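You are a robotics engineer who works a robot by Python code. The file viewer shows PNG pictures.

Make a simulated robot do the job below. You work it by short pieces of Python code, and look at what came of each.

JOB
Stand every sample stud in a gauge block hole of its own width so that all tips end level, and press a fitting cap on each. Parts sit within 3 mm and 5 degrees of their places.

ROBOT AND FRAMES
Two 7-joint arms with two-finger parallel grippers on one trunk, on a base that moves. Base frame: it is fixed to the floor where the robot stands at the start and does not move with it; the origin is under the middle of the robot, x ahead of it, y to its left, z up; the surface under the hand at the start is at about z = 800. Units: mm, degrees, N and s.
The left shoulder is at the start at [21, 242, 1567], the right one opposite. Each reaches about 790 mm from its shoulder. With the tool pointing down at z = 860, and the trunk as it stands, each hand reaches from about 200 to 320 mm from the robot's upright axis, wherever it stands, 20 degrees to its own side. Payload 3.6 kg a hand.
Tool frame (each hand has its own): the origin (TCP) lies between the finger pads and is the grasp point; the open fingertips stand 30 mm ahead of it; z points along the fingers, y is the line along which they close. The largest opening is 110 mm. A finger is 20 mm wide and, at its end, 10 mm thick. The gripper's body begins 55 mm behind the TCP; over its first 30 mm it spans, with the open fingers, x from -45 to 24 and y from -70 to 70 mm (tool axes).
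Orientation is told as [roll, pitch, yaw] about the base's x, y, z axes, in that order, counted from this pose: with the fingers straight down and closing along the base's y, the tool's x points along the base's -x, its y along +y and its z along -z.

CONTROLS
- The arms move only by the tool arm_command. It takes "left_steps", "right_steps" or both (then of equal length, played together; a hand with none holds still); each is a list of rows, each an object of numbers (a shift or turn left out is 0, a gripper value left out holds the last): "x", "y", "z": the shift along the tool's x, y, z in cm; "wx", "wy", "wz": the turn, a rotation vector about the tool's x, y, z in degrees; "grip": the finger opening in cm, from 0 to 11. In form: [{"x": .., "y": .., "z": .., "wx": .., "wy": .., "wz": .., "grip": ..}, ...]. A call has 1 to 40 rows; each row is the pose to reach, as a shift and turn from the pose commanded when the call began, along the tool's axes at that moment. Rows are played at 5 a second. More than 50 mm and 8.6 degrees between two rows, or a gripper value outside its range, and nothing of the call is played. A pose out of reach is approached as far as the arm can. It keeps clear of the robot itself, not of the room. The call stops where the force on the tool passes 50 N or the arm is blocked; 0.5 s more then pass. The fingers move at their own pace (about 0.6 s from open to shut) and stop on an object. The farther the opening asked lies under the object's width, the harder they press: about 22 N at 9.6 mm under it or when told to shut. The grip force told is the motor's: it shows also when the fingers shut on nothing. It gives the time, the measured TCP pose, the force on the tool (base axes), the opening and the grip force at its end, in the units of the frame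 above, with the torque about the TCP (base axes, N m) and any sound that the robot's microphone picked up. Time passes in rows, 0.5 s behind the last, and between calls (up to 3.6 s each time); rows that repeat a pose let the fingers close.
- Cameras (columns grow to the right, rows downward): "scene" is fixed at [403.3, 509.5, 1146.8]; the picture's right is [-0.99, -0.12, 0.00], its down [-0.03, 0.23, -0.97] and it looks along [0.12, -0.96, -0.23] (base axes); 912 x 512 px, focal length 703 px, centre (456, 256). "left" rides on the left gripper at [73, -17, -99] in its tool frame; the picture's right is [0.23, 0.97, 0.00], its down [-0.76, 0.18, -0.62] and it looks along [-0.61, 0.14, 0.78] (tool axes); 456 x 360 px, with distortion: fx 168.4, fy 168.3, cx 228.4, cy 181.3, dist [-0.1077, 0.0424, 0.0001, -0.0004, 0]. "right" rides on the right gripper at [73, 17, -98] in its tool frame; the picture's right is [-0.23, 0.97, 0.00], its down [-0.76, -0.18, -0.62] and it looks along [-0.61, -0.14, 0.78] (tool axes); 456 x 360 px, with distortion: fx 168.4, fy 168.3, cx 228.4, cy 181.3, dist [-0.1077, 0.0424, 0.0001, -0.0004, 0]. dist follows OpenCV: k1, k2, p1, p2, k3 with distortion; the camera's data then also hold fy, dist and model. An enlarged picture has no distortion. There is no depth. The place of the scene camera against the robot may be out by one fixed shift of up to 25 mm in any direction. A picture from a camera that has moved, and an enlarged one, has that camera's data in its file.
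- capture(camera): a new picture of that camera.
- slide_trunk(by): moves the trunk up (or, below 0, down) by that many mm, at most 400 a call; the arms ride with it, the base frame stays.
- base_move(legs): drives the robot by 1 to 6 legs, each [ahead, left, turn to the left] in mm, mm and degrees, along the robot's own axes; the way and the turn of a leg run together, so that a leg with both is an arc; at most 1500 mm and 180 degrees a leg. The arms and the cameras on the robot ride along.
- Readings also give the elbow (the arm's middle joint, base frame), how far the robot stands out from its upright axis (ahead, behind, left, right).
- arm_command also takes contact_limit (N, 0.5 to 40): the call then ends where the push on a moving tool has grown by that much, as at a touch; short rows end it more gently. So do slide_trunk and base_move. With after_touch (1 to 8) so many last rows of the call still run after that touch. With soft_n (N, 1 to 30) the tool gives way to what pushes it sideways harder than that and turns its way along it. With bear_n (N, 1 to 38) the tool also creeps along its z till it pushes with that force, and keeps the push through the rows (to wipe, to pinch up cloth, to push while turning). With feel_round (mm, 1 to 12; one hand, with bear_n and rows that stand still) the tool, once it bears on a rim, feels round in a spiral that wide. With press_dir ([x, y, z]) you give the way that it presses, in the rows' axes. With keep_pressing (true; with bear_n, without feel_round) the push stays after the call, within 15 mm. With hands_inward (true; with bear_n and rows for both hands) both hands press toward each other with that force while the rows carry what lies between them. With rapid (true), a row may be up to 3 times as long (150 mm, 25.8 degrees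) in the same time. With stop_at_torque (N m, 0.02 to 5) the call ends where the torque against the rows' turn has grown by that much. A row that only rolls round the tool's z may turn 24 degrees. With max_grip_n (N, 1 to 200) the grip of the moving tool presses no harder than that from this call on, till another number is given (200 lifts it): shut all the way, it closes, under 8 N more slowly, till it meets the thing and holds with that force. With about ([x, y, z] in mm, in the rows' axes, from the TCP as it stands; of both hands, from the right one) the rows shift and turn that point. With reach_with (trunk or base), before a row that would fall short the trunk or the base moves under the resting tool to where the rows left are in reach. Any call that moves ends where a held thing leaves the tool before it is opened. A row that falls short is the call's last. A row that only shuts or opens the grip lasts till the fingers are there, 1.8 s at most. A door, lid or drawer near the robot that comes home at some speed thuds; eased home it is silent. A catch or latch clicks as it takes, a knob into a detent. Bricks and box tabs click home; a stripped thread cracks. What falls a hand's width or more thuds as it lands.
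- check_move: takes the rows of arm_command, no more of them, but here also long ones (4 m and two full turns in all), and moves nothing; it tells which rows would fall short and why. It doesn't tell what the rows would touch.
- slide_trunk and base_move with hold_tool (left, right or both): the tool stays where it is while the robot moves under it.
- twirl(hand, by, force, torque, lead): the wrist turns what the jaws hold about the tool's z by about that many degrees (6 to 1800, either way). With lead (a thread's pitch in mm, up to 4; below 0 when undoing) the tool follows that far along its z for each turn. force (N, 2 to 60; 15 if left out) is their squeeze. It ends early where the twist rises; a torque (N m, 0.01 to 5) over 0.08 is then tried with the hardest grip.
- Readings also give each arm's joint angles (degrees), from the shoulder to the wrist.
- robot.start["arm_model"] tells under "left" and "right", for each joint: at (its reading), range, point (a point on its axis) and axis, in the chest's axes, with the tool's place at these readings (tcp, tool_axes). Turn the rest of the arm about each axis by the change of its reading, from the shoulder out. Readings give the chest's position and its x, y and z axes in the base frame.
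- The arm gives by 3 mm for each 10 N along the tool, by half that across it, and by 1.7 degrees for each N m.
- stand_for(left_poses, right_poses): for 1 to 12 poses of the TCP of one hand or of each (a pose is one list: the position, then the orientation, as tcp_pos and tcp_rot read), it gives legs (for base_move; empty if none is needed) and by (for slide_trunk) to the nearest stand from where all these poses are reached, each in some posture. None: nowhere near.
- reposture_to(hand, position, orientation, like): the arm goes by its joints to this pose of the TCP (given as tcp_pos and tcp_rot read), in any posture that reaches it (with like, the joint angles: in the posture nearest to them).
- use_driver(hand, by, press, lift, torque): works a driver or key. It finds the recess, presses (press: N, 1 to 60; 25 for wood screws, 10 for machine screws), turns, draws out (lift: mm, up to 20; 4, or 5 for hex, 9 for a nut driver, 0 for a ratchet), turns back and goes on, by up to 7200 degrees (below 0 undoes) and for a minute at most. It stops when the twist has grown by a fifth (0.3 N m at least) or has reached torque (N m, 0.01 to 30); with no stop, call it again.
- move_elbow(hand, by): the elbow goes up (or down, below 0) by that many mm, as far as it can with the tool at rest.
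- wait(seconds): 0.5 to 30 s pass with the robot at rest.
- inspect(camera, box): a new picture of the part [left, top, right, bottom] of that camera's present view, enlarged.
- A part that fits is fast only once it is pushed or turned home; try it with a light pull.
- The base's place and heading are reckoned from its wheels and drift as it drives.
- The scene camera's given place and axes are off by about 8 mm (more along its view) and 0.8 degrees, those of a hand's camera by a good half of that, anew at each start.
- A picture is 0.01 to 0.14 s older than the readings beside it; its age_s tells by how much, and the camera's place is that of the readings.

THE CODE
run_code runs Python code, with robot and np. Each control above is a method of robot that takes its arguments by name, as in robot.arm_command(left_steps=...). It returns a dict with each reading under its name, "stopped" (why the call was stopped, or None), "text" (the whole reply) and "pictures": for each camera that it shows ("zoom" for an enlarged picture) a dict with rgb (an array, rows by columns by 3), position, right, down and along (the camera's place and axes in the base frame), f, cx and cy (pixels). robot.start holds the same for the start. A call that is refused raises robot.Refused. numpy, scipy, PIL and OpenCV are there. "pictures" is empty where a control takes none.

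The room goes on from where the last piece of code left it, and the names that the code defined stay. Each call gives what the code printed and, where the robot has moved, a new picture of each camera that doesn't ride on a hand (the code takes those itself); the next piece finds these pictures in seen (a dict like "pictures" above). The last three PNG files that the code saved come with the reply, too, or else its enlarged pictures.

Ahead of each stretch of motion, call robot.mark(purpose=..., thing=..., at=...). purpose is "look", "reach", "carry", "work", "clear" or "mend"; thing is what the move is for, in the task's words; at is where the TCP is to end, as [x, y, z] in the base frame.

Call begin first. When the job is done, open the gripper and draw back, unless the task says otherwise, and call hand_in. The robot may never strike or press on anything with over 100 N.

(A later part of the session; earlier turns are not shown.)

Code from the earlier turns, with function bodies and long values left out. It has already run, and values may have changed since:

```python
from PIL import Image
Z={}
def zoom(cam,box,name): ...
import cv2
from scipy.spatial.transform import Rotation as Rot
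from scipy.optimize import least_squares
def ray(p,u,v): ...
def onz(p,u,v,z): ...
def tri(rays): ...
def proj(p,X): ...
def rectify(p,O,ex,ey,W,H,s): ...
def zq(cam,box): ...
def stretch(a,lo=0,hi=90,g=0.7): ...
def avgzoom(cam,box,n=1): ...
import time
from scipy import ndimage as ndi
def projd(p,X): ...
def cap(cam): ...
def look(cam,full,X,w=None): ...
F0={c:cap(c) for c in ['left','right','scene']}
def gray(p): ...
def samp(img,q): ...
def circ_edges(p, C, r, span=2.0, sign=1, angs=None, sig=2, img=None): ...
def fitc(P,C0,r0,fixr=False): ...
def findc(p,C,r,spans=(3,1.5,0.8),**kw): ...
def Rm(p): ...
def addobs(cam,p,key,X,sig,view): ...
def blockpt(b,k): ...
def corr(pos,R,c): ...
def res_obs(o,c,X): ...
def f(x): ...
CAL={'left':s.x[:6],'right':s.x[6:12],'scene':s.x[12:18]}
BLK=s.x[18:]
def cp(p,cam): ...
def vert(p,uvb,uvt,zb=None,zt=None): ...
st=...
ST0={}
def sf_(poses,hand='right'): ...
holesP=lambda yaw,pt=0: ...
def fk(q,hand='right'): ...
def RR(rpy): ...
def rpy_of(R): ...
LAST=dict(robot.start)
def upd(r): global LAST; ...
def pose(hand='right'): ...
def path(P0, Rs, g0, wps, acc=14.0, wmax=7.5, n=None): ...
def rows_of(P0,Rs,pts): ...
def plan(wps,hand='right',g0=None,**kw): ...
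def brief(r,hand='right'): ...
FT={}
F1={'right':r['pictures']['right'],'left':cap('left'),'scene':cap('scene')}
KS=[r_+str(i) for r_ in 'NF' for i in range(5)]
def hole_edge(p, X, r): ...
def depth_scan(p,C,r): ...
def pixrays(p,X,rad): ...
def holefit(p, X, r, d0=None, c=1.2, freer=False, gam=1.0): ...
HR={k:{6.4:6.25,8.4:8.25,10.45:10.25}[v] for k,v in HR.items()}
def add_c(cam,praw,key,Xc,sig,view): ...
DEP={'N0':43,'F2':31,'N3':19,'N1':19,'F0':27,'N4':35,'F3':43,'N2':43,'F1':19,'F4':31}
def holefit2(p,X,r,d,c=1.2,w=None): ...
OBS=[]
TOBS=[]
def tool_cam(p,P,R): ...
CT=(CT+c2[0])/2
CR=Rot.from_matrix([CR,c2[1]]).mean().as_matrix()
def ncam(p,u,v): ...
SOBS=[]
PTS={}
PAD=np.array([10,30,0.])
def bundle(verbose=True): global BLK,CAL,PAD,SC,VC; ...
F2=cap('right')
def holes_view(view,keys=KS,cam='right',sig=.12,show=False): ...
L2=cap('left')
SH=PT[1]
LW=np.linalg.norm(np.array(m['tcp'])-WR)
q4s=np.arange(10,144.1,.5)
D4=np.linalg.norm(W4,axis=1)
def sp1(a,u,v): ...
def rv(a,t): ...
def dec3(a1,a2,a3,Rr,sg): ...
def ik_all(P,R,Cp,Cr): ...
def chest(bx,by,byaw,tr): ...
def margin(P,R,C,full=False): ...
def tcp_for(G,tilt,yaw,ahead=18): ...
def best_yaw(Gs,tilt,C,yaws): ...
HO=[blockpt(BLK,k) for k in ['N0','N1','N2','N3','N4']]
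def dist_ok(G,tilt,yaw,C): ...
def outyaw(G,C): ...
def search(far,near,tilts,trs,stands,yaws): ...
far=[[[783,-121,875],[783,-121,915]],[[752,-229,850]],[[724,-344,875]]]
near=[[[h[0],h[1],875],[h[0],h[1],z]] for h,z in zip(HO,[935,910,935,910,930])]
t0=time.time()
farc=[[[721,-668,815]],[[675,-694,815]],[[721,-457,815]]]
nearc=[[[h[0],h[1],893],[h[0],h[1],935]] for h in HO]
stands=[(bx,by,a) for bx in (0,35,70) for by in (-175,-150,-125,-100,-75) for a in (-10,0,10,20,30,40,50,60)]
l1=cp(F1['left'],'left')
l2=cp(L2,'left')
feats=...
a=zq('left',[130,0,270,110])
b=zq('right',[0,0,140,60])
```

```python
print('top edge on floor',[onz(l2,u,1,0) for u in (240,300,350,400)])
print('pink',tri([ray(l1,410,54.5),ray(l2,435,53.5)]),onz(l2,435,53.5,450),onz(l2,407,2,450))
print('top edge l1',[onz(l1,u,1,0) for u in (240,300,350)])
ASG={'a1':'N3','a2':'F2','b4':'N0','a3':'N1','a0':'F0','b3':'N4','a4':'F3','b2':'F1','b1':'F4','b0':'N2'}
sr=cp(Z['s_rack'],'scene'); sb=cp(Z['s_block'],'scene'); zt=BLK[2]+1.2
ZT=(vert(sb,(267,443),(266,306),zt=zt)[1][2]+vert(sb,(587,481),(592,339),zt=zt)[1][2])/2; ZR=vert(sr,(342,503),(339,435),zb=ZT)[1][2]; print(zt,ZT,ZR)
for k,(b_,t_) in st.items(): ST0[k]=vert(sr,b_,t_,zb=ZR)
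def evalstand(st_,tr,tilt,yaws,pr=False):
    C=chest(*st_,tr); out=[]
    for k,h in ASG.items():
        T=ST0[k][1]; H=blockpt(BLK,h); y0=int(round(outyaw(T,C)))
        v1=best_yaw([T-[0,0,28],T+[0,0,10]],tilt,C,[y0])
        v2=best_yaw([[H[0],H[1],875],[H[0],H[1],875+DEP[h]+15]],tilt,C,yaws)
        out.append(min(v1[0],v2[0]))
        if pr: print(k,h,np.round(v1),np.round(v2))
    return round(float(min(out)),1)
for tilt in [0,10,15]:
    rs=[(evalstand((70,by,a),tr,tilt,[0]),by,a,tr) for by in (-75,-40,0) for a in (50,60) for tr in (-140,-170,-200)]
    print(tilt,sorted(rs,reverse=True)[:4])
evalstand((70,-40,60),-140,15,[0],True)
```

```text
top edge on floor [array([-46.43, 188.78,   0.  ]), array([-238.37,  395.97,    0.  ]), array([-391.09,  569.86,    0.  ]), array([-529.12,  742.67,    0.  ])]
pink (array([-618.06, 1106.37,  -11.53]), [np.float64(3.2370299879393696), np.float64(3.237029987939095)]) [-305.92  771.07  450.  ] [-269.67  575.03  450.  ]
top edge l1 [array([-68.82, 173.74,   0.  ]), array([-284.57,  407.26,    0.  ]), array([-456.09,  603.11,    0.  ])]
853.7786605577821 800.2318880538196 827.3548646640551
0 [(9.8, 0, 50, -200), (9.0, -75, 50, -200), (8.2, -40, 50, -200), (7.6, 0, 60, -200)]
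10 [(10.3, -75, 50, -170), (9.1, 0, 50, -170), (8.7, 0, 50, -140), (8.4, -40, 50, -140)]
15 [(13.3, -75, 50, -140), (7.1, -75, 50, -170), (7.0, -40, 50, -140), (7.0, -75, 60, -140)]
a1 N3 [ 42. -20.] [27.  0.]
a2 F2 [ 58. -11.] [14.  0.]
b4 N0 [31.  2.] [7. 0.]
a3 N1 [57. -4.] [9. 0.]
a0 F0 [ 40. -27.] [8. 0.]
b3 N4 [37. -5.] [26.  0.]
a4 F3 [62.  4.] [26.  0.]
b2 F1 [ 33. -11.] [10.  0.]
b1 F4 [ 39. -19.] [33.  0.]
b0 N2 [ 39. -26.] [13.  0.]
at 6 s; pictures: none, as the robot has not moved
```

```python
for st_,tr in [((70,-40,55),-140),((70,-40,50),-170),((70,-40,45),-200)]:
    C=chest(*st_,tr); print(st_,tr,C[0]+C[1]@SH)
    for tilt in [0,12]:
        for k,h in ASG.items():
            T=ST0[k][1]; H=blockpt(BLK,h)
            a_=[round(float(best_yaw([T-[0,0,28],T+[0,0,10]],tilt,C,[y])[0])) for y in (-15,0,20)]
            b_=[round(float(best_yaw([[H[0],H[1],875],[H[0],H[1],875+DEP[h]+15]],tilt,C,[y])[0])) for y in (-30,0,20,45,75)]
            mm=margin(*tcp_for([H[0],H[1],875],tilt,0),C,True)
            print(' ',tilt,k,h,a_,b_,None if mm[1] is None else np.round(mm[1]),None if mm[1] is None else np.round(mm[2]))
```

```text
(70, -40, 55) -140 [ 282.08 -157.98 1426.97]
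  0 a1 N3 [34, 34, 34] [28, 33, 33, 33, 33] [-17.  63. -46. 114.  44. -65. 127.] [ 484. -336. 1267.]
  0 a2 F2 [38, 38, 38] [26, 38, 38, 38, 38] [ -5.  77. -66. 109.  41. -43. 126.] [ 527. -327. 1329.]
  0 b4 N0 [-50, -50, -50] [11, 11, 11, 11, 11] [-34.  79. -58. 110.   3. -34. 153.] [ 508. -360. 1348.]
  0 a3 N1 [26, 26, 26] [13, 19, 34, 34, 34] [-30.  75. -52. 114.  21. -43. 139.] [ 503. -358. 1330.]
  0 a0 F0 [35, 35, 35] [21, 21, 21, 21, 21] [-42.   4.  43. 104.  57. -88.  38.] [ 202. -342. 1186.]
  0 b3 N4 [3, 3, 3] [33, 33, 33, 33, 33] [-18.  47. -31. 112.  51. -82. 118.] [ 435. -323. 1209.]
  0 a4 F3 [28, 28, 28] [31, 36, 36, 36, 36] [ -3.  70. -58. 108.  51. -55. 121.] [ 519. -316. 1297.]
  0 b2 F1 [2, 2, 2] [22, 36, 44, 44, 44] [ -2.  81. -80. 108.  25. -32. 136.] [ 532. -331. 1352.]
  0 b1 F4 [9, 9, 9] [38, 44, 44, 44, 44] [-10.  56. -37. 106.  58. -73. 113.] [ 480. -311. 1238.]
  0 b0 N2 [10, 10, 10] [18, 25, 25, 25, 25] [-24.  70. -49. 115.  35. -53. 131.] [ 495. -351. 1302.]
  12 a1 N3 [55, 54, 50] [28, 29, 29, 30, 32] [-26.  54. -38. 117.  28. -77. 134.] [ 441. -353. 1240.]
  12 a2 F2 [60, 60, 57] [24, 26, 33, 33, 39] [-26.  70. -45. 113.  24. -58. 139.] [ 495. -353. 1305.]
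  12 b4 N0 [18, 20, 19] [9, 4, 5, 26, 8] [-48.  71. -43. 112.  -5. -51. 160.] [ 473. -387. 1332.]
  12 a3 N1 [47, 48, 46] [10, 14, 24, 35, 29] [-42.  67. -41. 116.   8. -59. 149.] [ 467. -383. 1310.]
  12 a0 F0 [56, 53, 44] [15, 14, 14, 16, 18] [-48.  -0.  40. 108.  46. -68.  34.] [ 170. -348. 1204.]
  12 b3 N4 [26, 27, 25] [30, 28, 28, 28, 29] [-18.  45. -36. 114.  34. -87. 130.] [ 422. -323. 1200.]
  12 a4 F3 [49, 50, 50] [32, 29, 29, 31, 34] [-18.  63. -43. 112.  34. -68. 132.] [ 484. -338. 1268.]
  12 b2 F1 [25, 24, 21] [18, 15, 27, 19, 20] [-32.  75. -48. 111.  11. -49. 149.] [ 502. -360. 1332.]
  12 b1 F4 [32, 31, 27] [33, 38, 36, 37, 40] [-18.  48. -29. 110.  40. -81. 120.] [ 436. -324. 1211.]
  12 b0 N2 [33, 31, 26] [16, 20, 22, 23, 26] [-34.  62. -40. 118.  20. -68. 140.] [ 456. -372. 1279.]
(70, -40, 50) -170 [ 272.24 -174.53 1396.83]
  0 a1 N3 [45, 45, 45] [26, 26, 26, 26, 26] [-20.  59. -34. 120.  52. -78. 120.] [ 443. -372. 1224.]
  0 a2 F2 [48, 48, 48] [30, 32, 32, 32, 32] [ 14.  80. -80. 114.  48. -48. 122.] [ 519. -350. 1315.]
  0 b4 N0 [1, 1, 1] [15, 15, 22, 22, 22] [-33.  85. -54. 117.  12. -36. 144.] [ 499. -385. 1344.]
  0 a3 N1 [35, 35, 35] [16, 16, 16, 16, 16] [-24.  80. -53. 120.  29. -47. 133.] [ 494. -383. 1320.]
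  0 a0 F0 [41, 41, 41] [25, 25, 25, 25, 25] [-39.   5.  42. 110.  60. -99.  43.] [ 192. -348. 1149.]
  0 b3 N4 [10, 10, 10] [27, 27, 27, 27, 27] [ -2.  55. -47. 116.  57. -84. 125.] [ 463. -325. 1199.]
  0 a4 F3 [34, 34, 34] [30, 30, 30, 30, 30] [-19.  61. -27. 113.  60. -74. 109.] [ 454. -371. 1233.]
  0 b2 F1 [11, 11, 11] [26, 26, 26, 26, 26] [  37.   85. -113.  114.   35.  -35.  129.] [ 523. -355. 1345.]
  0 b1 F4 [19, 19, 19] [33, 39, 39, 39, 39] [ 11.  63. -58. 110.  63. -73. 119.] [ 503. -312. 1236.]
  0 b0 N2 [21, 21, 21] [17, 17, 17, 17, 17] [-16.  74. -52. 121.  41. -59. 128.] [ 487. -374. 1286.]
  12 a1 N3 [61, 51, 49] [24, 22, 21, 22, 25] [-20.  57. -41. 122.  35. -84. 133.] [ 433. -371. 1214.]
  12 a2 F2 [68, 65, 64] [26, 24, 25, 23, 25] [-18.  74. -49. 118.  31. -63. 135.] [ 486. -376. 1288.]
  12 b4 N0 [24, 26, 25] [9, 7, 7, 8, 13] [-54.  76. -34. 120.   1. -53. 153.] [ 463. -412. 1326.]
  12 a3 N1 [57, 58, 56] [13, 17, 22, 26, 14] [-41.  72. -38. 122.  15. -62. 143.] [ 456. -407. 1296.]
  12 a0 F0 [43, 44, 44] [18, 17, 18, 19, 22] [-46.   1.  39. 114.  48. -77.  37.] [ 156. -354. 1168.]
  12 b3 N4 [34, 35, 33] [24, 22, 21, 21, 22] [-12.  46. -39. 119.  40. -95. 130.] [ 415. -336. 1170.]
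  12 a4 F3 [56, 58, 57] [26, 23, 22, 24, 28] [-21.  59. -32. 118.  41. -78. 122.] [ 444. -374. 1227.]
  12 b2 F1 [35, 35, 32] [21, 18, 19, 20, 24] [-27.  80. -49. 118.  19. -52. 142.] [ 493. -384. 1322.]
  12 b1 F4 [43, 42, 38] [26, 32, 31, 31, 34] [-11.  49. -32. 114.  45. -89. 120.] [ 430. -338. 1181.]
  12 b0 N2 [46, 44, 39] [14, 12, 13, 14, 16] [-29.  65. -40. 124.  26. -73. 137.] [ 446. -395. 1258.]
(70, -40, 45) -200 [ 261.39 -190.   1366.67]
  0 a1 N3 [55, 55, 55] [20, 20, 20, 20, 20] [-11.  60. -38. 124.  58. -85. 121.] [ 435. -387. 1196.]
  0 a2 F2 [56, 56, 56] [26, 26, 26, 26, 26] [  40.   80. -100.  118.   56.  -53.  119.] [ 508. -371. 1300.]
  0 b4 N0 [4, 4, 4] [16, 16, 16, 16, 16] [ -45.    2.   37.  123.   59. -102.   47.] [ 134. -359. 1135.]
  0 a3 N1 [41, 41, 41] [18, 18, 18, 18, 18] [ -9.  84. -63. 126.  37. -51. 128.] [ 481. -406. 1308.]
  0 a0 F0 [52, 52, 52] [26, 26, 26, 26, 26] [ -35.    8.   41.  116.   64. -110.   48.] [ 186. -351. 1108.]
  0 b3 N4 [15, 15, 15] [21, 23, 23, 23, 23] [  7.  55. -51. 120.  63. -92. 127.] [ 457. -337. 1171.]
  0 a4 F3 [37, 37, 37] [26, 26, 26, 26, 26] [ -9.  62. -32. 116.  66. -82. 110.] [ 447. -385. 1205.]
  0 b2 F1 [17, 17, 17] [28, 28, 28, 28, 28] [-20.  86. -44. 118.  51. -46. 112.] [ 483. -406. 1321.]
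  0 b1 F4 [26, 26, 26] [27, 35, 35, 35, 35] [ 39.  64. -85. 112.  69. -72. 124.] [ 522. -308. 1238.]
  0 b0 N2 [30, 30, 30] [10, 10, 10, 10, 10] [-34.  62. -20. 126.  54. -77. 112.] [ 406. -430. 1226.]
  12 a1 N3 [58, 62, 61] [18, 15, 14, 15, 18] [-12.  58. -44. 128.  41. -91. 132.] [ 425. -387. 1186.]
  12 a2 F2 [66, 67, 66] [20, 18, 19, 21, 25] [-34.  62. -18. 124.  42. -75. 114.] [ 407. -430. 1227.]
  12 b4 N0 [28, 30, 29] [9, 10, 13, 13, 17] [  7.  87. -95. 126.   4. -57. 158.] [ 482. -408. 1319.]
  12 a3 N1 [64, 65, 64] [13, 13, 14, 15, 17] [ -2.  81. -76. 129.  19. -66. 149.] [ 478. -404. 1291.]
  12 a0 F0 [43, 42, 42] [22, 21, 22, 23, 26] [-42.   3.  39. 120.  51. -88.  41.] [ 147. -357. 1127.]
  12 b3 N4 [40, 41, 39] [17, 17, 16, 16, 17] [  5.  52. -56. 123.  49. -99. 138.] [ 446. -334. 1158.]
  12 a4 F3 [56, 59, 62] [21, 18, 17, 19, 22] [-12.  61. -36. 122.  47. -85. 122.] [ 436. -388. 1198.]
  12 b2 F1 [42, 43, 40] [22, 22, 22, 24, 27] [-14.  84. -56. 123.  26. -55. 136.] [ 480. -407. 1310.]
  12 b1 F4 [52, 51, 47] [20, 28, 26, 26, 30] [  6.  56. -50. 118.  53. -92. 127.] [ 458. -340. 1174.]
  12 b0 N2 [55, 54, 47] [6, 5, 5, 7, 10] [-34.  61. -27. 130.  34. -81. 125.] [ 397. -431. 1220.]
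at 6 s; pictures: none, as the robot has not moved
```

```python
def leg(dx,dy,th):
    t=np.radians(th)
    if abs(t)<1e-6: return [float(dx),float(dy),0.]
    V=np.array([[np.sin(t),-(1-np.cos(t))],[1-np.cos(t),np.sin(t)]])/t
    a,l=np.linalg.solve(V,[dx,dy]); return [float(a),float(l),float(th)]
SOBS.append(dict(pos=FT['scene_R2']['position'],R=Rm(FT['scene_R2']),n=ncam(FT['scene_R2'],418,274.5),sig=.5,X=F2['position']-Rm(F2)@CR.T@CT+Rm(F2)@CR.T@[0,24,30],stand=0))
print(leg(71,-5,50))
robot.mark(purpose='reach',thing='sample studs (turning the right shoulder toward the rack)',at=[505,-215,1010])
r=upd(robot.base_move(legs=[leg(71,-5,50)],hold_tool='right')); print(r['text'])
```

```text
[64.2542926405927, -35.658182547236365, 50.0]
t: 13.3
left_tcp_pos: [-68.0, 357.7, 1019.2]
left_tcp_rot: [-0.1, -0.1, 80.2]
left_ft_force: [-0.3, -0.4, -0.3]
left_ft_torque: [-0.03, 0.02, 0.03]
left_gripper_width: 109.7
left_gripper_force: 0.0
left_joint angles: [-33.1, 50.6, -1.3, 134.1, 72.1, -105.6, 96.7]
left_elbow: [-337.9, 256.3, 1247.4]
right_tcp_pos: [508.9, -214.0, 1011.1]
right_tcp_rot: [0.2, 0.0, 0.0]
right_ft_force: [0.2, -0.3, 0.2]
right_ft_torque: [-0.02, 0.0, 0.01]
right_gripper_width: 39.9
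right_gripper_force: 0.0
right_joint angles: [-7.9, 102.7, -63.6, 124.3, 47.7, -31.0, 117.1]
right_elbow: [527.2, -325.1, 1469.6]
trunk travel left (down, up): [-540.0, 223.0]
robot x, y, heading: [72.2, -7.1, 49.9]
stands out: [250.0, 326.0, 561.0, 617.0]
chest position: [75.9, -0.4, 1426.5]
chest axes: [[0.6409, 0.7675, -0.0172], [-0.7676, 0.641, 0.0003], [0.0113, 0.013, 0.9999]]
at 13 s; pictures: scene
```

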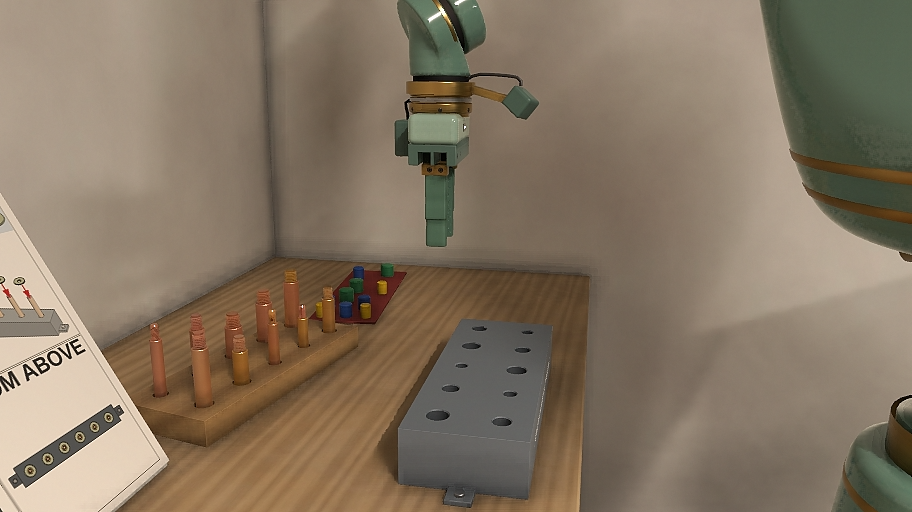

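```python
STAND=1
def holes_view2(view,keys=KS,cam='right',sig=.12,guess=(0,0,0),pr_=True):
    full=cap(cam); out={}
    for k in keys:
        X=blockpt(BLK,k)+guess; u,v=projd(cp(full,cam),X)
        if not(12<u<444 and 10<v<350): continue
        pr=look(cam,cp(full,cam),X); p=cp(pr,cam)
        C,r_,e=holefit2(p,X,HR[k],DEP[k]); out[k]=C-X+guess
        if abs(r_-HR[k])<.35:
            add_c(cam,pr,k,C,sig,view); OBS[-1]['stand']=STAND
        if pr_: print(view,k,out[k],round(r_,2),round(e,1))
    return out
def coarse(k,cam='right'):
    full=cap(cam); X=blockpt(BLK,k); p=cp(look(cam,cp(full,cam),X),cam)
    im=rectify(dict(p,rgb=gray(p)),X+[-22,-22,0],[1,0,0],[0,1,0],44,44,4); m_=im<(np.median(im)*.72)
    lab,n=ndi.label(m_); i=1+np.argmax(ndi.sum(m_,lab,range(1,n+1))); cy,cx=ndi.center_of_mass(lab==i)
    return np.array([cx/4-22,cy/4-22,0])
g=coarse('F2'); print(g)
holes_view2('right3',guess=g)
robot.mark(purpose='reach',thing='sample studs (lowering the trunk to reach the rack)',at=[509,-214,956])
r=upd(robot.slide_trunk(by=-55)); brief(r); print(r['chest position'],r['chest axes'],r['stands out'])
holes_view2('right4',guess=g)
BLK[:3]+=g
s=bundle()
F4=cap('right'); Image.fromarray(F4['rgb']).resize((912,720),Image.BICUBIC).save('f1.png'); P,R=pose(); print(tool_cam(F4,P,R)[0])
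```

```text
[1.23 1.23 0.  ]
right3 N0 [1.63 0.42 0.  ] 6.27 5.0
right3 N1 [1.55 0.49 0.  ] 8.3 4.2
right3 N2 [1.52 0.7  0.  ] 10.23 4.0
right3 N3 [1.53 0.78 0.  ] 6.23 4.0
right3 N4 [1.5  0.93 0.  ] 8.22 4.2
right3 F0 [1.72 0.33 0.  ] 8.29 5.2
right3 F1 [1.66 0.62 0.  ] 10.28 5.1
right3 F2 [1.57 0.67 0.  ] 6.23 4.5
right3 F3 [1.63 0.79 0.  ] 8.22 4.3
right3 F4 [1.61 0.94 0.  ] 10.21 4.7
stop: None | t 14.6 pos [507.1, -213.8, 955.8] rot [0.2, -0.1, 0.0] F [-0.3, 0.0, 0.4] T [-0.02, -0.02, 0.01] w 39.9 gf 0.2 q [-2.4, 102.6, -68.6, 124.6, 46.9, -31.2, 117.0] elb [525.0, -323.7, 1412.7] []
[78.7, 3.5, 1373.1] [[0.6406, 0.7672, -0.0324], [-0.7676, 0.641, 0.0], [0.0208, 0.0249, 0.9995]] [250.0, 326.0, 612.0, 617.0]
right4 N0 [ 0.87 -1.36  0.  ] 6.33 4.8
right4 N1 [ 0.8  -0.92  0.  ] 8.38 4.5
right4 N2 [ 0.7  -0.34  0.  ] 10.32 3.7
right4 N3 [0.61 0.17 0.  ] 6.28 4.3
right4 N4 [0.57 0.8  0.  ] 8.31 4.5
right4 F0 [ 1.42 -1.43  0.  ] 8.35 5.2
right4 F1 [ 1.33 -0.87  0.  ] 10.39 5.8
right4 F2 [ 1.25 -0.28  0.  ] 6.31 5.4
right4 F3 [1.17 0.32 0.  ] 8.31 5.3
right4 F4 [1.13 0.96 0.  ] 10.32 4.6
[[  -2.36   -3.09    7.64    0.11   -0.15    0.08    1.04    1.25    1.12    0.19    0.16    0.12]
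 [   1.77   -0.12  -12.89   -0.01   -0.07    0.24    0.22    0.4     0.47    0.1     0.07    0.06]
 [   3.11    0.33    6.7    -0.42    0.03   -0.57    1.31    0.71    1.53    0.05    0.1     0.08]
 [ 449.85 -180.88  854.23   -3.97   57.98   57.99    0.5     0.41    0.65    0.1     0.11    0.1 ]]
pad [ 9.7  29.52  0.95] stands {0: array([ 1.37, -1.24,  0.49, -0.05, -0.03,  0.07])}
left0 [-0.02 -0.03  0.04  0.   -0.01  0.  ] rms 0.09 max 0.12
right0 [ 0.21  0.01  0.08 -0.02  0.01  0.06] rms 0.15 max 0.19
right1 [ 0.07  0.2  -0.09 -0.06  0.06  0.04] rms 0.09 max 0.15
right2 [-0.32  0.03 -0.16  0.03 -0.03 -0.02] rms 0.06 max 0.08
right3 [-0.42  0.19 -0.48  0.01 -0.02 -0.06] rms 0.07 max 0.09
right4 [ 0.42 -0.27  0.8   0.01 -0.01  0.03] rms 0.06 max 0.10
scene None rms 0.05 max 0.07
tool [0.04 0.05 0.19 0.64 0.14 0.42 0.07] scene tips [0.27 0.36 0.35 0.7 ]
[ 74.03  18.24 -98.67]
at 15 s; pictures: scene, f1.png
```

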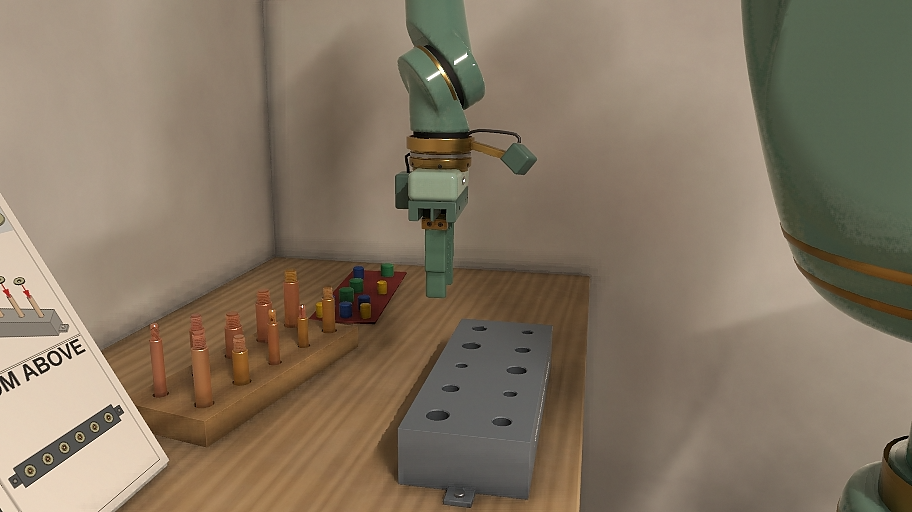

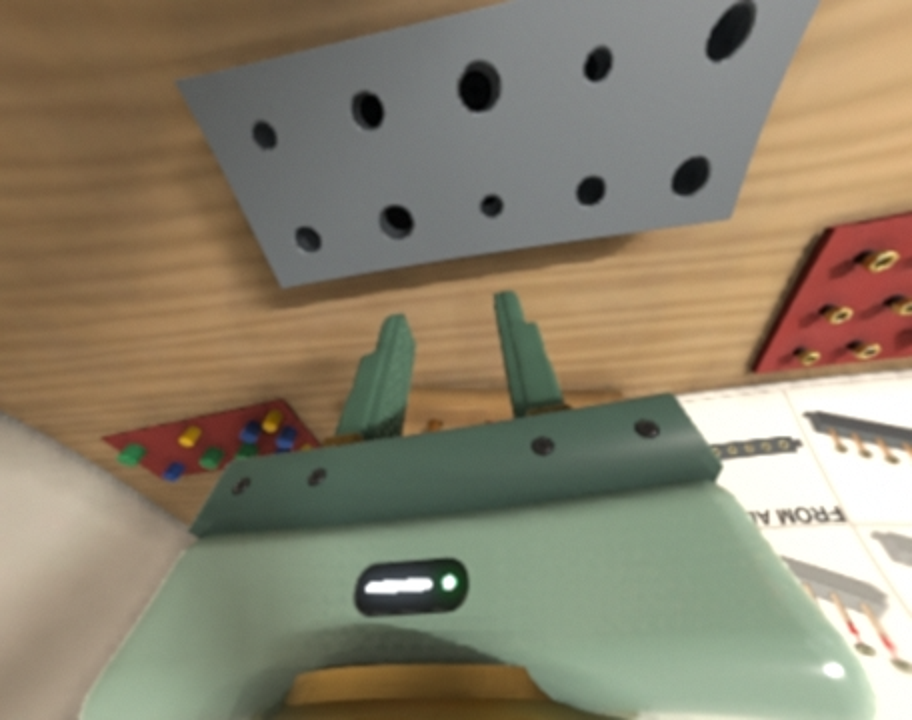

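```python
CT=np.array([73,17.4,-97.6])
for o in TOBS: o['pos']=CT
import inspect as _i
VSIG=[.6,.6,.6,.08,.08,.08]
src_b='''
def bundle(verbose=True):
    global CAL,BLK,PAD,VC,SC
    views=sorted({o['view'] for o in OBS if o['cam']!='scene'}); keys=sorted({o['key'] for o in OBS if o['key'] not in KS})
    stands=sorted({o['stand'] for o in OBS if o['cam']!='scene'}-{STAND})
    n0=27; n1=n0+6*len(views); n2=n1+3*len(keys)
    def f(x):
        cal={'left':x[:6],'right':x[6:12],'scene':x[12:18]}; b=x[18:24]; pad=x[24:27]
        vc={v:x[n0+6*i:n0+6*i+6] for i,v in enumerate(views)}; pts={k:x[n1+3*i:n1+3*i+3] for i,k in enumerate(keys)}
        for k in KS: pts[k]=blockpt(b,k)
        sc_={s:(Rot.from_rotvec(np.radians(x[n2+6*i+3:n2+6*i+6])).as_matrix(),x[n2+6*i:n2+6*i+3]) for i,s in enumerate(stands)}; sc_[STAND]=(np.eye(3),np.zeros(3))
        r=[]; cache={}
        for o in OBS:
            if o['view'] not in cache:
                if o['cam']=='scene': cache[o['view']]=corr(o['pos'],o['R'],cal['scene'])
                else:
                    pos,R=corr(o['pos'],o['R'],cal[o['cam']]+vc[o['view']]); A,t=sc_[o['stand']]; cache[o['view']]=(A@pos+t,A@R)
            pos,R=cache[o['view']]; d=R@o['n']; v=pts[o['key']]-pos; r.append((v-d*(v@d))/o['sig'])
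        for o in TOBS: r.append(res_obs(o,cal['right'],np.array([o['sx']*pad[0],o['sy']*(o['w']/2+pad[2]),pad[1]])))
        for o in SOBS:
            A,t=sc_[o['stand']]; r.append(res_obs(o,cal['scene'],A@o['X']+t))
        r+=[x[:6]/[5,5,8,.4,.4,.4],x[6:12]/[5,5,8,.4,.4,.4],x[12:18]/[15,15,15,.7,.7,.7],(pad-[10,30,0])/[.7,.5,.5],(b[4:5]-b[5:6])/.05]
        r+=[vc[v]/VSIG for v in views]
        r+=[x[n2+6*i:n2+6*i+6]/[20,20,.3,.03,.03,2] for i in range(len(stands))]
        return np.concatenate(r)
    x0=np.r_[CAL['left'],CAL['right'],CAL['scene'],BLK,PAD,np.zeros(6*len(views)),np.ravel([PTS[k] for k in keys]),np.zeros(6*len(stands))]
    s=least_squares(f,x0,loss='soft_l1',f_scale=1.5,x_scale='jac',max_nfev=60); x=s.x
    CAL={'left':x[:6],'right':x[6:12],'scene':x[12:18]}; BLK=x[18:24]; PAD=x[24:27]
    VC={v:x[n0+6*i:n0+6*i+6] for i,v in enumerate(views)}; SC={st:x[n2+6*i:n2+6*i+6] for i,st in enumerate(stands)}
    for i,k in enumerate(keys): PTS[k]=x[n1+3*i:n1+3*i+3]
    sd=np.sqrt(np.diag(np.linalg.pinv(s.jac.T@s.jac)))
    if verbose:
        print(np.c_[x[:24].reshape(4,6),sd[:24].reshape(4,6)]); print('pad',PAD,'stands',SC)
        e=np.linalg.norm(s.fun[:3*(len(OBS)+len(TOBS)+len(SOBS))].reshape(-1,3),axis=1)*[o['sig'] for o in OBS+TOBS+SOBS]
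        for v in views+['scene']: print(v,VC.get(v),'rms %.2f max %.2f'%(np.sqrt(np.mean([e[i]**2 for i,o in enumerate(OBS) if o['view']==v])),max(e[i] for i,o in enumerate(OBS) if o['view']==v)))
        print('tool',e[len(OBS):len(OBS)+len(TOBS)],'scene tips',e[len(OBS)+len(TOBS):])
    return s
'''
exec(src_b)
for o in SOBS: o['sig']=.7
s=bundle()
sr=cp(Z['s_rack'],'scene'); sb=cp(Z['s_block'],'scene'); zt=BLK[2]+1.2
ZT=(vert(sb,(267,443),(266,306),zt=zt)[1][2]+vert(sb,(587,481),(592,339),zt=zt)[1][2])/2; ZR=vert(sr,(342,503),(339,435),zb=ZT)[1][2]; print(zt,ZT,ZR)
for k,(b_,t_) in st.items(): ST0[k]=vert(sr,b_,t_,zb=ZR); print(k,ST0[k][1])
DIA={'a1':12,'a2':12,'b4':12,'a3':16,'a0':16,'b3':16,'a4':16,'b2':20,'b1':20,'b0':20}
T=ST0['a0'][1]; RV=RR([0,0,0])
rr=plan([dict(p=T+[-25,18,55],R=RV,g=31,b=30),dict(p=T+[0,0,40],g=31)])
print(len(rr),robot.check_move(right_steps=rr)['text'])
```

```text
[[  -2.2    -3.63    8.13    0.1    -0.2     0.04    1.29    1.4     1.28    0.19    0.16    0.12]
 [   1.9    -0.99  -12.46   -0.04   -0.08    0.24    0.22    0.44    0.53    0.1     0.07    0.07]
 [   3.2     0.96    7.08   -0.44    0.04   -0.61    1.43    0.78    1.99    0.05    0.1     0.09]
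 [ 449.57 -180.65  853.48   -3.97   57.92   57.93    0.62    0.59    0.78    0.1     0.15    0.14]]
pad [ 9.71 29.36  1.01] stands {0: array([ 0.91, -0.29,  0.09, -0.  , -0.01,  0.07])}
left0 [-0.03 -0.05  0.04  0.   -0.01  0.  ] rms 0.09 max 0.11
right0 [ 0.59  0.15  0.19 -0.02  0.01  0.06] rms 0.11 max 0.18
right1 [ 0.08  0.65 -0.3  -0.04  0.04  0.02] rms 0.08 max 0.14
right2 [-0.64  0.38 -0.56  0.   -0.02 -0.01] rms 0.05 max 0.07
right3 [-0.56  0.09 -0.4   0.01  0.01 -0.04] rms 0.06 max 0.09
right4 [ 0.58 -0.33  0.92  0.01 -0.03  0.02] rms 0.05 max 0.08
scene None rms 0.05 max 0.07
tool [0.06 0.03 0.19 0.64 0.12 0.42 0.07] scene tips [0.5  0.31 0.38 0.88]
854.6832913472753 801.3006419689292 828.3352779714833
a4 [ 728.76 -108.59  903.43]
a3 [ 714.22 -165.61  879.23]
a2 [ 698.54 -220.36  891.3 ]
a1 [ 683.73 -277.23  879.66]
a0 [ 668.77 -332.97  887.55]
b4 [ 783.17 -123.68  903.37]
b3 [ 766.29 -176.78  896.49]
b2 [ 751.19 -231.17  880.39]
b1 [ 736.41 -287.96  892.62]
b0 [ 722.3  -345.53  903.49]
8 every row is in reach
at 15 s; pictures: scene
```

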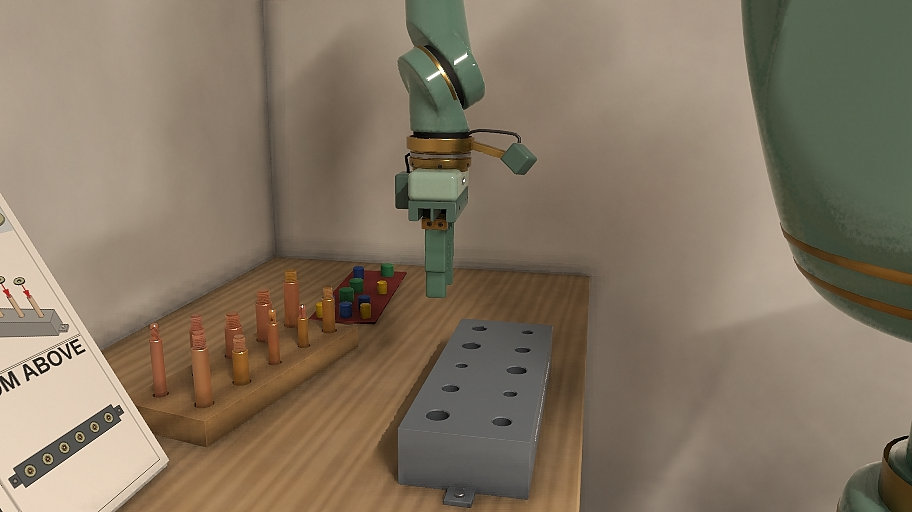

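```python
robot.mark(purpose='reach',thing='sample stud, 16 mm wide, second shortest',at=[float(v) for v in T+[0,0,-8]])
r=upd(robot.arm_command(right_steps=rr)); brief(r)
F5=cap('right'); P,R=pose(); print(tool_cam(F5,P,R)[0], r['chest position'])
def overlay(p,pts,col=(0,255,0),im=None,sc=1):
    if im is None: im=np.ascontiguousarray(cv2.resize(p['rgb'].astype(np.uint8),None,fx=sc,fy=sc,interpolation=cv2.INTER_CUBIC))
    for q in np.atleast_2d(proj(p,pts)): cv2.circle(im,(int(round((q[0]+.5)*sc-.5)),int(round((q[1]+.5)*sc-.5))),1,col,-1)
    return im
def ring(C,r,n=24):
    a=np.linspace(0,2*np.pi,n,endpoint=False); return np.asarray(C)+r*np.stack([np.cos(a),np.sin(a),0*a],1)
pw=look('right',cp(F5,'right'),T+[10,50,-20],w=220); p=cp(pw,'right')
im=overlay(p,np.vstack([ring(ST0[k][1],DIA[k]/2-2.5) for k in ST0]),sc=3); Image.fromarray(im).save('a.png')
ps=look('scene',cp(F0['scene'],'scene'),T+[0,0,5]); Image.fromarray(overlay(cp(ps,'scene'),np.array([P+R@[sx*10,sy*15.5,30] for sx in(1,-1) for sy in (1,-1)]),col=(255,0,0))).save('b.png')
```

```text
stop: None | t 16.7 pos [668.2, -332.4, 926.9] rot [-0.3, 0.3, -0.1] F [0.2, -0.1, -1.0] T [0.01, -0.01, 0.03] w 31.3 gf 0.0 q [-0.8, 94.3, -68.2, 76.8, 138.7, -30.1, 15.5] elb [523.6, -326.2, 1367.4] []
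[ 72.34  17.97 -96.12] [79.2, 2.9, 1371.6]
at 17 s; pictures: scene, a.png, b.png
```

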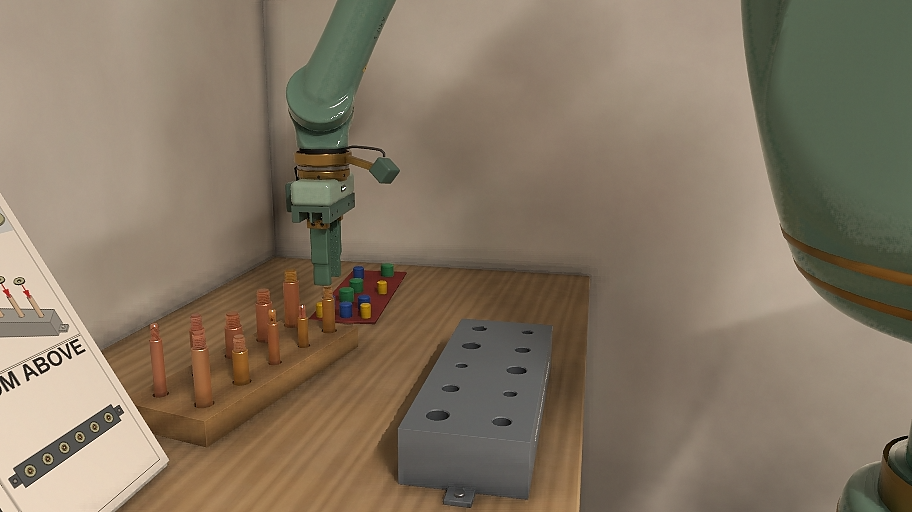

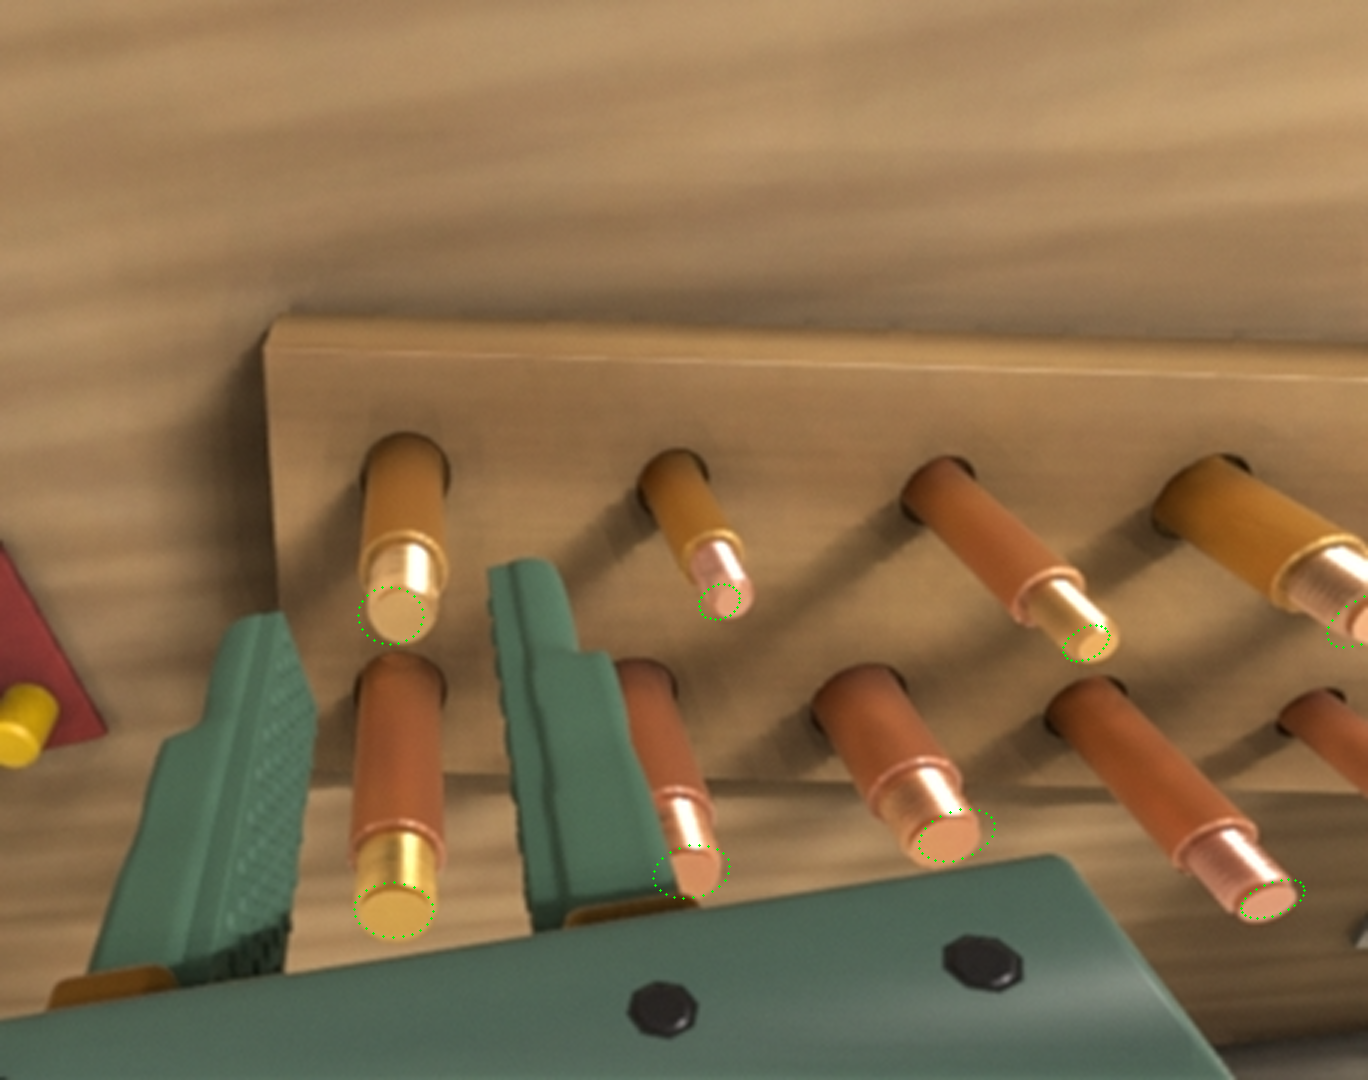

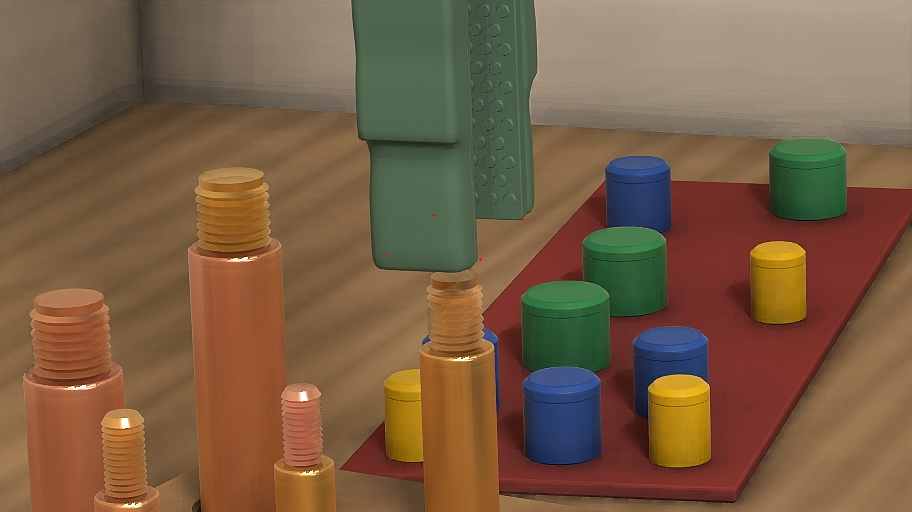

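```python
p=cp(pw,'right'); tips={'a0':(401,614),'a1':(725,599),'a2':(1093,641),'b0':(395,912),'b1':(693,871),'b2':(946,837),'b3':(1268,900)}
TT={}
for k,uv in tips.items():
    X,e=tri([ray(p,uv[0]/3-.33,uv[1]/3-.33),ray(sr,*st[k][1])]); TT[k]=X; print(k,X,np.round(e,2),X-ST0[k][1])
def rackpt(b,k):
    a=np.radians(b[2]); i=int(k[1])-2; j=-.5 if k[0]=='a' else .5
    return np.array(b[:2])+j*b[3]*np.array([np.cos(a),np.sin(a)])+i*b[4]*np.array([-np.sin(a),np.cos(a)])
so=least_squares(lambda b:np.concatenate([rackpt(b,k)-TT[k][:2] for k in TT]),[725,-225,-15,55,58]); RK=so.x; print(RK,so.fun)
TIP={}
for k in st:
    xy=rackpt(RK,k); o,d=ray(sr,*st[k][1]); t=((xy-o[:2])@d[:2])/(d[:2]@d[:2]); TIP[k]=o+t*d; print(k,xy,TIP[k],round(TIP[k][2]-ZR,1))
T=TT['a0']; H=blockpt(BLK,'F0')
rr=plan([dict(p=T+[0,0,-8],b=0),dict(p=T+[0,0,40],b=20),dict(p=[H[0]+30,H[1],935]),dict(p=[H[0],H[1],930]),dict(p=[H[0],H[1],895])])
print(len(rr),robot.check_move(right_steps=rr)['text'])
```

```text
a0 [ 668.31 -331.05  888.21] [0.16 0.16] [-0.47  1.92  0.66]
a1 [ 683.3  -276.23  879.96] [0.08 0.08] [-0.43  1.    0.3 ]
a2 [ 698.14 -219.45  891.6 ] [0.02 0.02] [-0.39  0.91  0.3 ]
b0 [ 722.33 -345.24  903.71] [0.2 0.2] [0.03 0.29 0.22]
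b1 [ 736.19 -287.54  892.72] [0.05 0.05] [-0.22  0.42  0.1 ]
b2 [ 751.95 -232.86  879.74] [0.07 0.07] [ 0.76 -1.69 -0.65]
b3 [ 766.61 -177.34  896.31] [0.03 0.03] [ 0.32 -0.56 -0.18]
[ 724.8  -226.11  -14.71   55.26   57.89] [ 0.37 -0.02  0.08  1.15 -0.06  0.36 -0.21  0.14  0.63 -1.57 -0.42 -0.27 -0.39  0.2 ]
a4 [ 727.48 -107.11] [ 727.86 -106.91  904.09] 75.8
a3 [ 712.78 -163.1 ] [ 712.99 -163.    880.27] 51.9
a2 [ 698.08 -219.09] [ 698.02 -219.12  891.73] 63.4
a1 [ 683.38 -275.08] [ 683.   -275.22  880.35] 52.0
a0 [ 668.68 -331.07] [ 668.21 -331.22  888.09] 59.8
b4 [ 780.93 -121.15] [ 781.43 -120.84  904.47] 76.1
b3 [ 766.23 -177.14] [ 766.43 -177.03  896.4 ] 68.1
b2 [ 751.52 -233.12] [ 752.01 -232.89  879.77] 51.4
b1 [ 736.82 -289.11] [ 736.89 -289.09  892.26] 63.9
b0 [ 722.12 -345.1 ] [ 722.14 -345.1   903.61] 75.3
11 every row is in reach
at 17 s; pictures: scene
```

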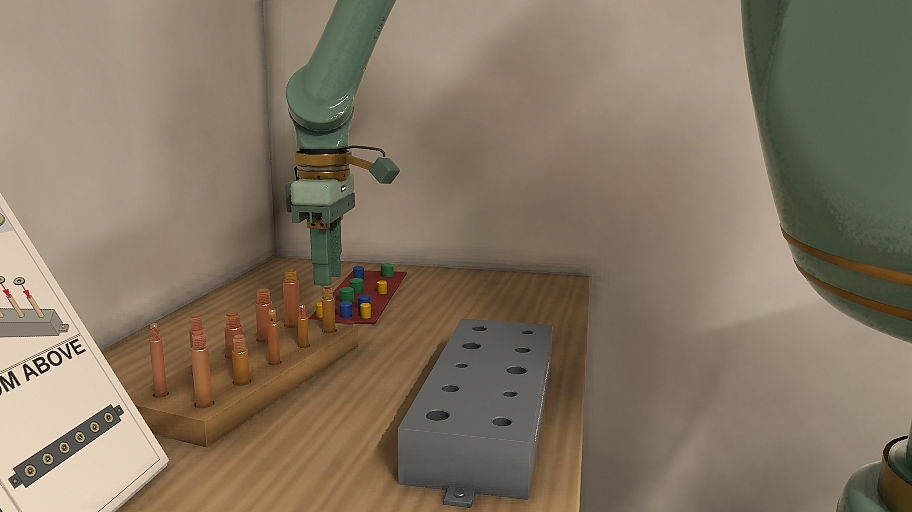

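```python
def campose(full):
    R=Rm(full)@CR.T; return full['position']-R@CT,R
def fused(full=None,wc=.5):
    full=full or cap('right'); Pc,Rc=campose(full); P,R=pose()
    return wc*Pc+(1-wc)*P,Rot.from_matrix([R,Rc]).mean().as_matrix()
def mk(purpose,thing,at): robot.mark(purpose=purpose,thing=thing,at=[round(float(v),1) for v in at])
def go(wps,start=None,g0=None,tail=(),acc=14.,pr=True,**kw):
    P0,Rs=start or fused()
    rows=rows_of(P0,Rs,path(P0,Rs,LAST['right_gripper_width'] if g0 is None else g0,wps,acc=acc))
    for t in tail: rows.append(dict(rows[-1],**t))
    r=upd(robot.arm_command(right_steps=rows,**kw))
    if pr: brief(r)
    return r
print(campose(F5)[0],rpy_of(campose(F5)[1]),pose()[0],rpy_of(pose()[1]))
G=TT['a0']+[0,0,-8]
mk('reach','sample stud, 16 mm wide, second shortest',G)
r=go([dict(p=[G[0],G[1],G[2]+32],R=RV,b=6,v=20),dict(p=G,v=20)],start=fused(F5,.8),acc=8,tail=[dict(grip=0.5)])
F6=cap('right'); Pf,Rf=fused(F6); print(Pf,rpy_of(Rf))
pw=look('right',cp(F6,'right'),G+[0,0,-25],w=110); Image.fromarray(pw['rgb']).resize((912,720),Image.BICUBIC).save('a.png')
ps=look('scene',cp(F0['scene'],'scene'),G+[0,0,-20]); Image.fromarray(ps['rgb']).save('b.png')
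```

```text
[ 669.16 -331.43  925.57] [-0.1   0.13 -0.05] [ 668.2 -332.4  926.9] [-0.3  0.3 -0.1]
stop: None | t 18.5 pos [668.2, -332.4, 880.4] rot [0.0, -0.1, 0.2] F [0.1, -0.9, 1.4] T [-0.03, 0.0, 0.03] w 14.8 gf 21.5 q [-0.3, 85.9, -67.3, 68.3, 136.3, -30.7, 14.4] elb [519.3, -325.9, 1320.2] []
[ 667.85 -332.28  880.94] [ 0.02 -0.12  0.17]
at 19 s; pictures: scene, a.png, b.png
```

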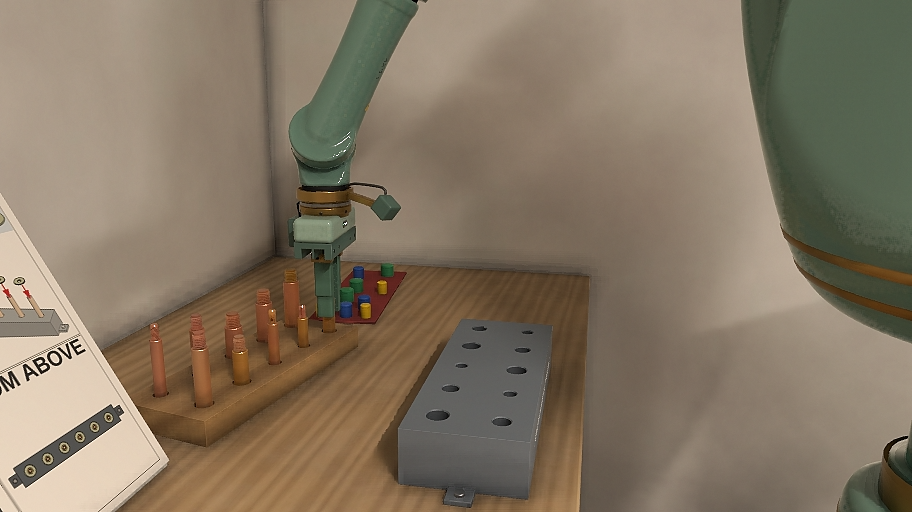

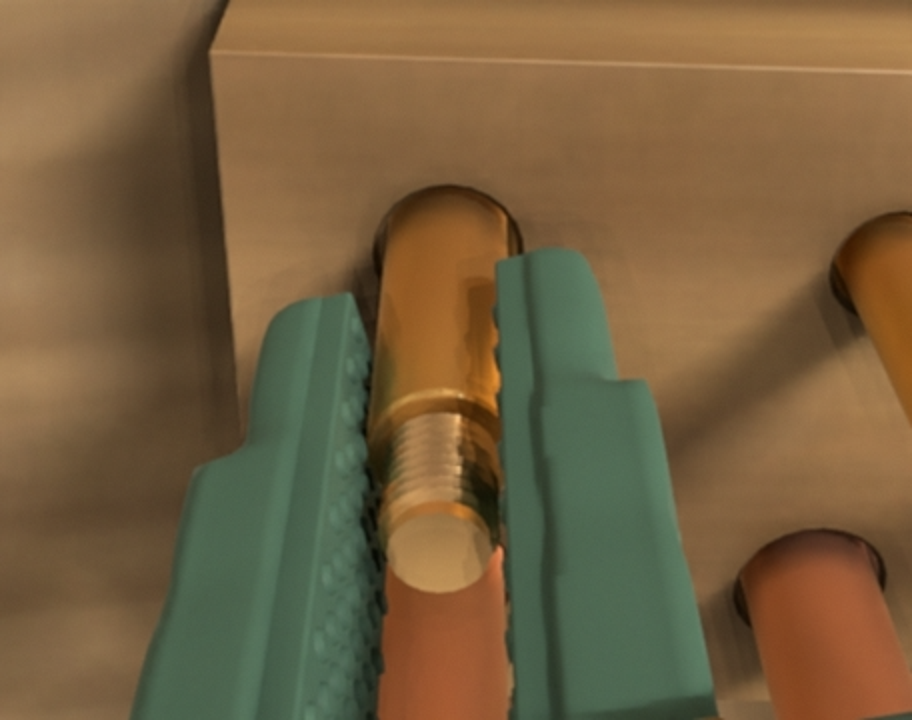

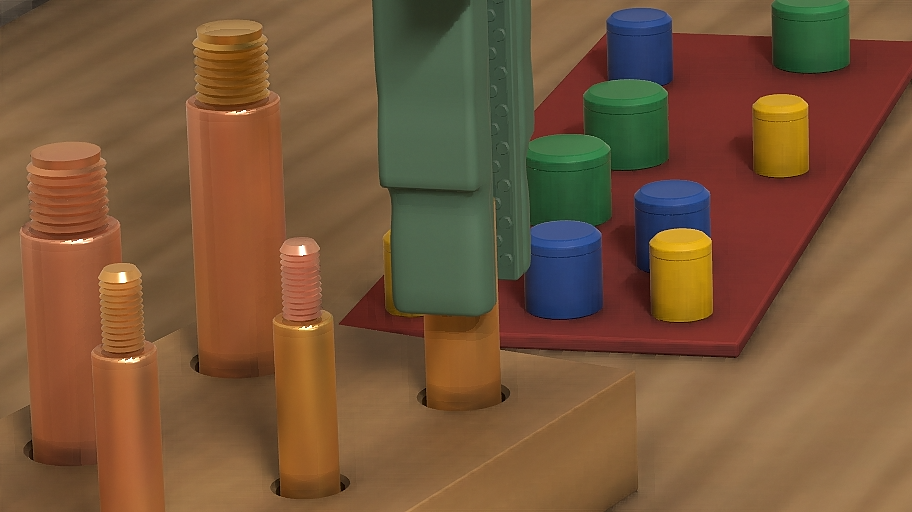

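```python
H=blockpt(BLK,'F0'); ZB=BLK[2]+1.2
mk('carry','sample stud, 16 mm wide, to its gauge block hole',[H[0],H[1],896])
r=go([dict(p=Pf+[0,0,75],R=RV,b=40,v=30),dict(p=[H[0]+15,H[1],955],b=15),dict(p=[H[0],H[1],942],v=20)],start=(Pf,Rf),acc=10)
F7=cap('right'); Pf,Rf=fused(F7); print(Pf,rpy_of(Rf))
pw=look('right',cp(F7,'right'),H+[0,0,20],w=76); Image.fromarray(pw['rgb']).resize((912,720),Image.BICUBIC).save('a.png')
ps=look('scene',cp(F0['scene'],'scene'),H+[0,0,35]); Image.fromarray(ps['rgb']).save('b.png')
```

```text
stop: None | t 21.2 pos [470.7, -298.0, 944.5] rot [0.1, 0.0, 0.2] F [-0.5, 0.3, -1.5] T [-0.01, -0.01, 0.03] w 14.8 gf 22.3 q [-53.5, 109.9, -47.5, 120.6, 135.3, 27.4, 2.1] elb [559.3, -267.1, 1407.4] []
[ 471.12 -297.07  944.42] [ 0.11 -0.07  0.12]
at 21 s; pictures: scene, a.png, b.png
```

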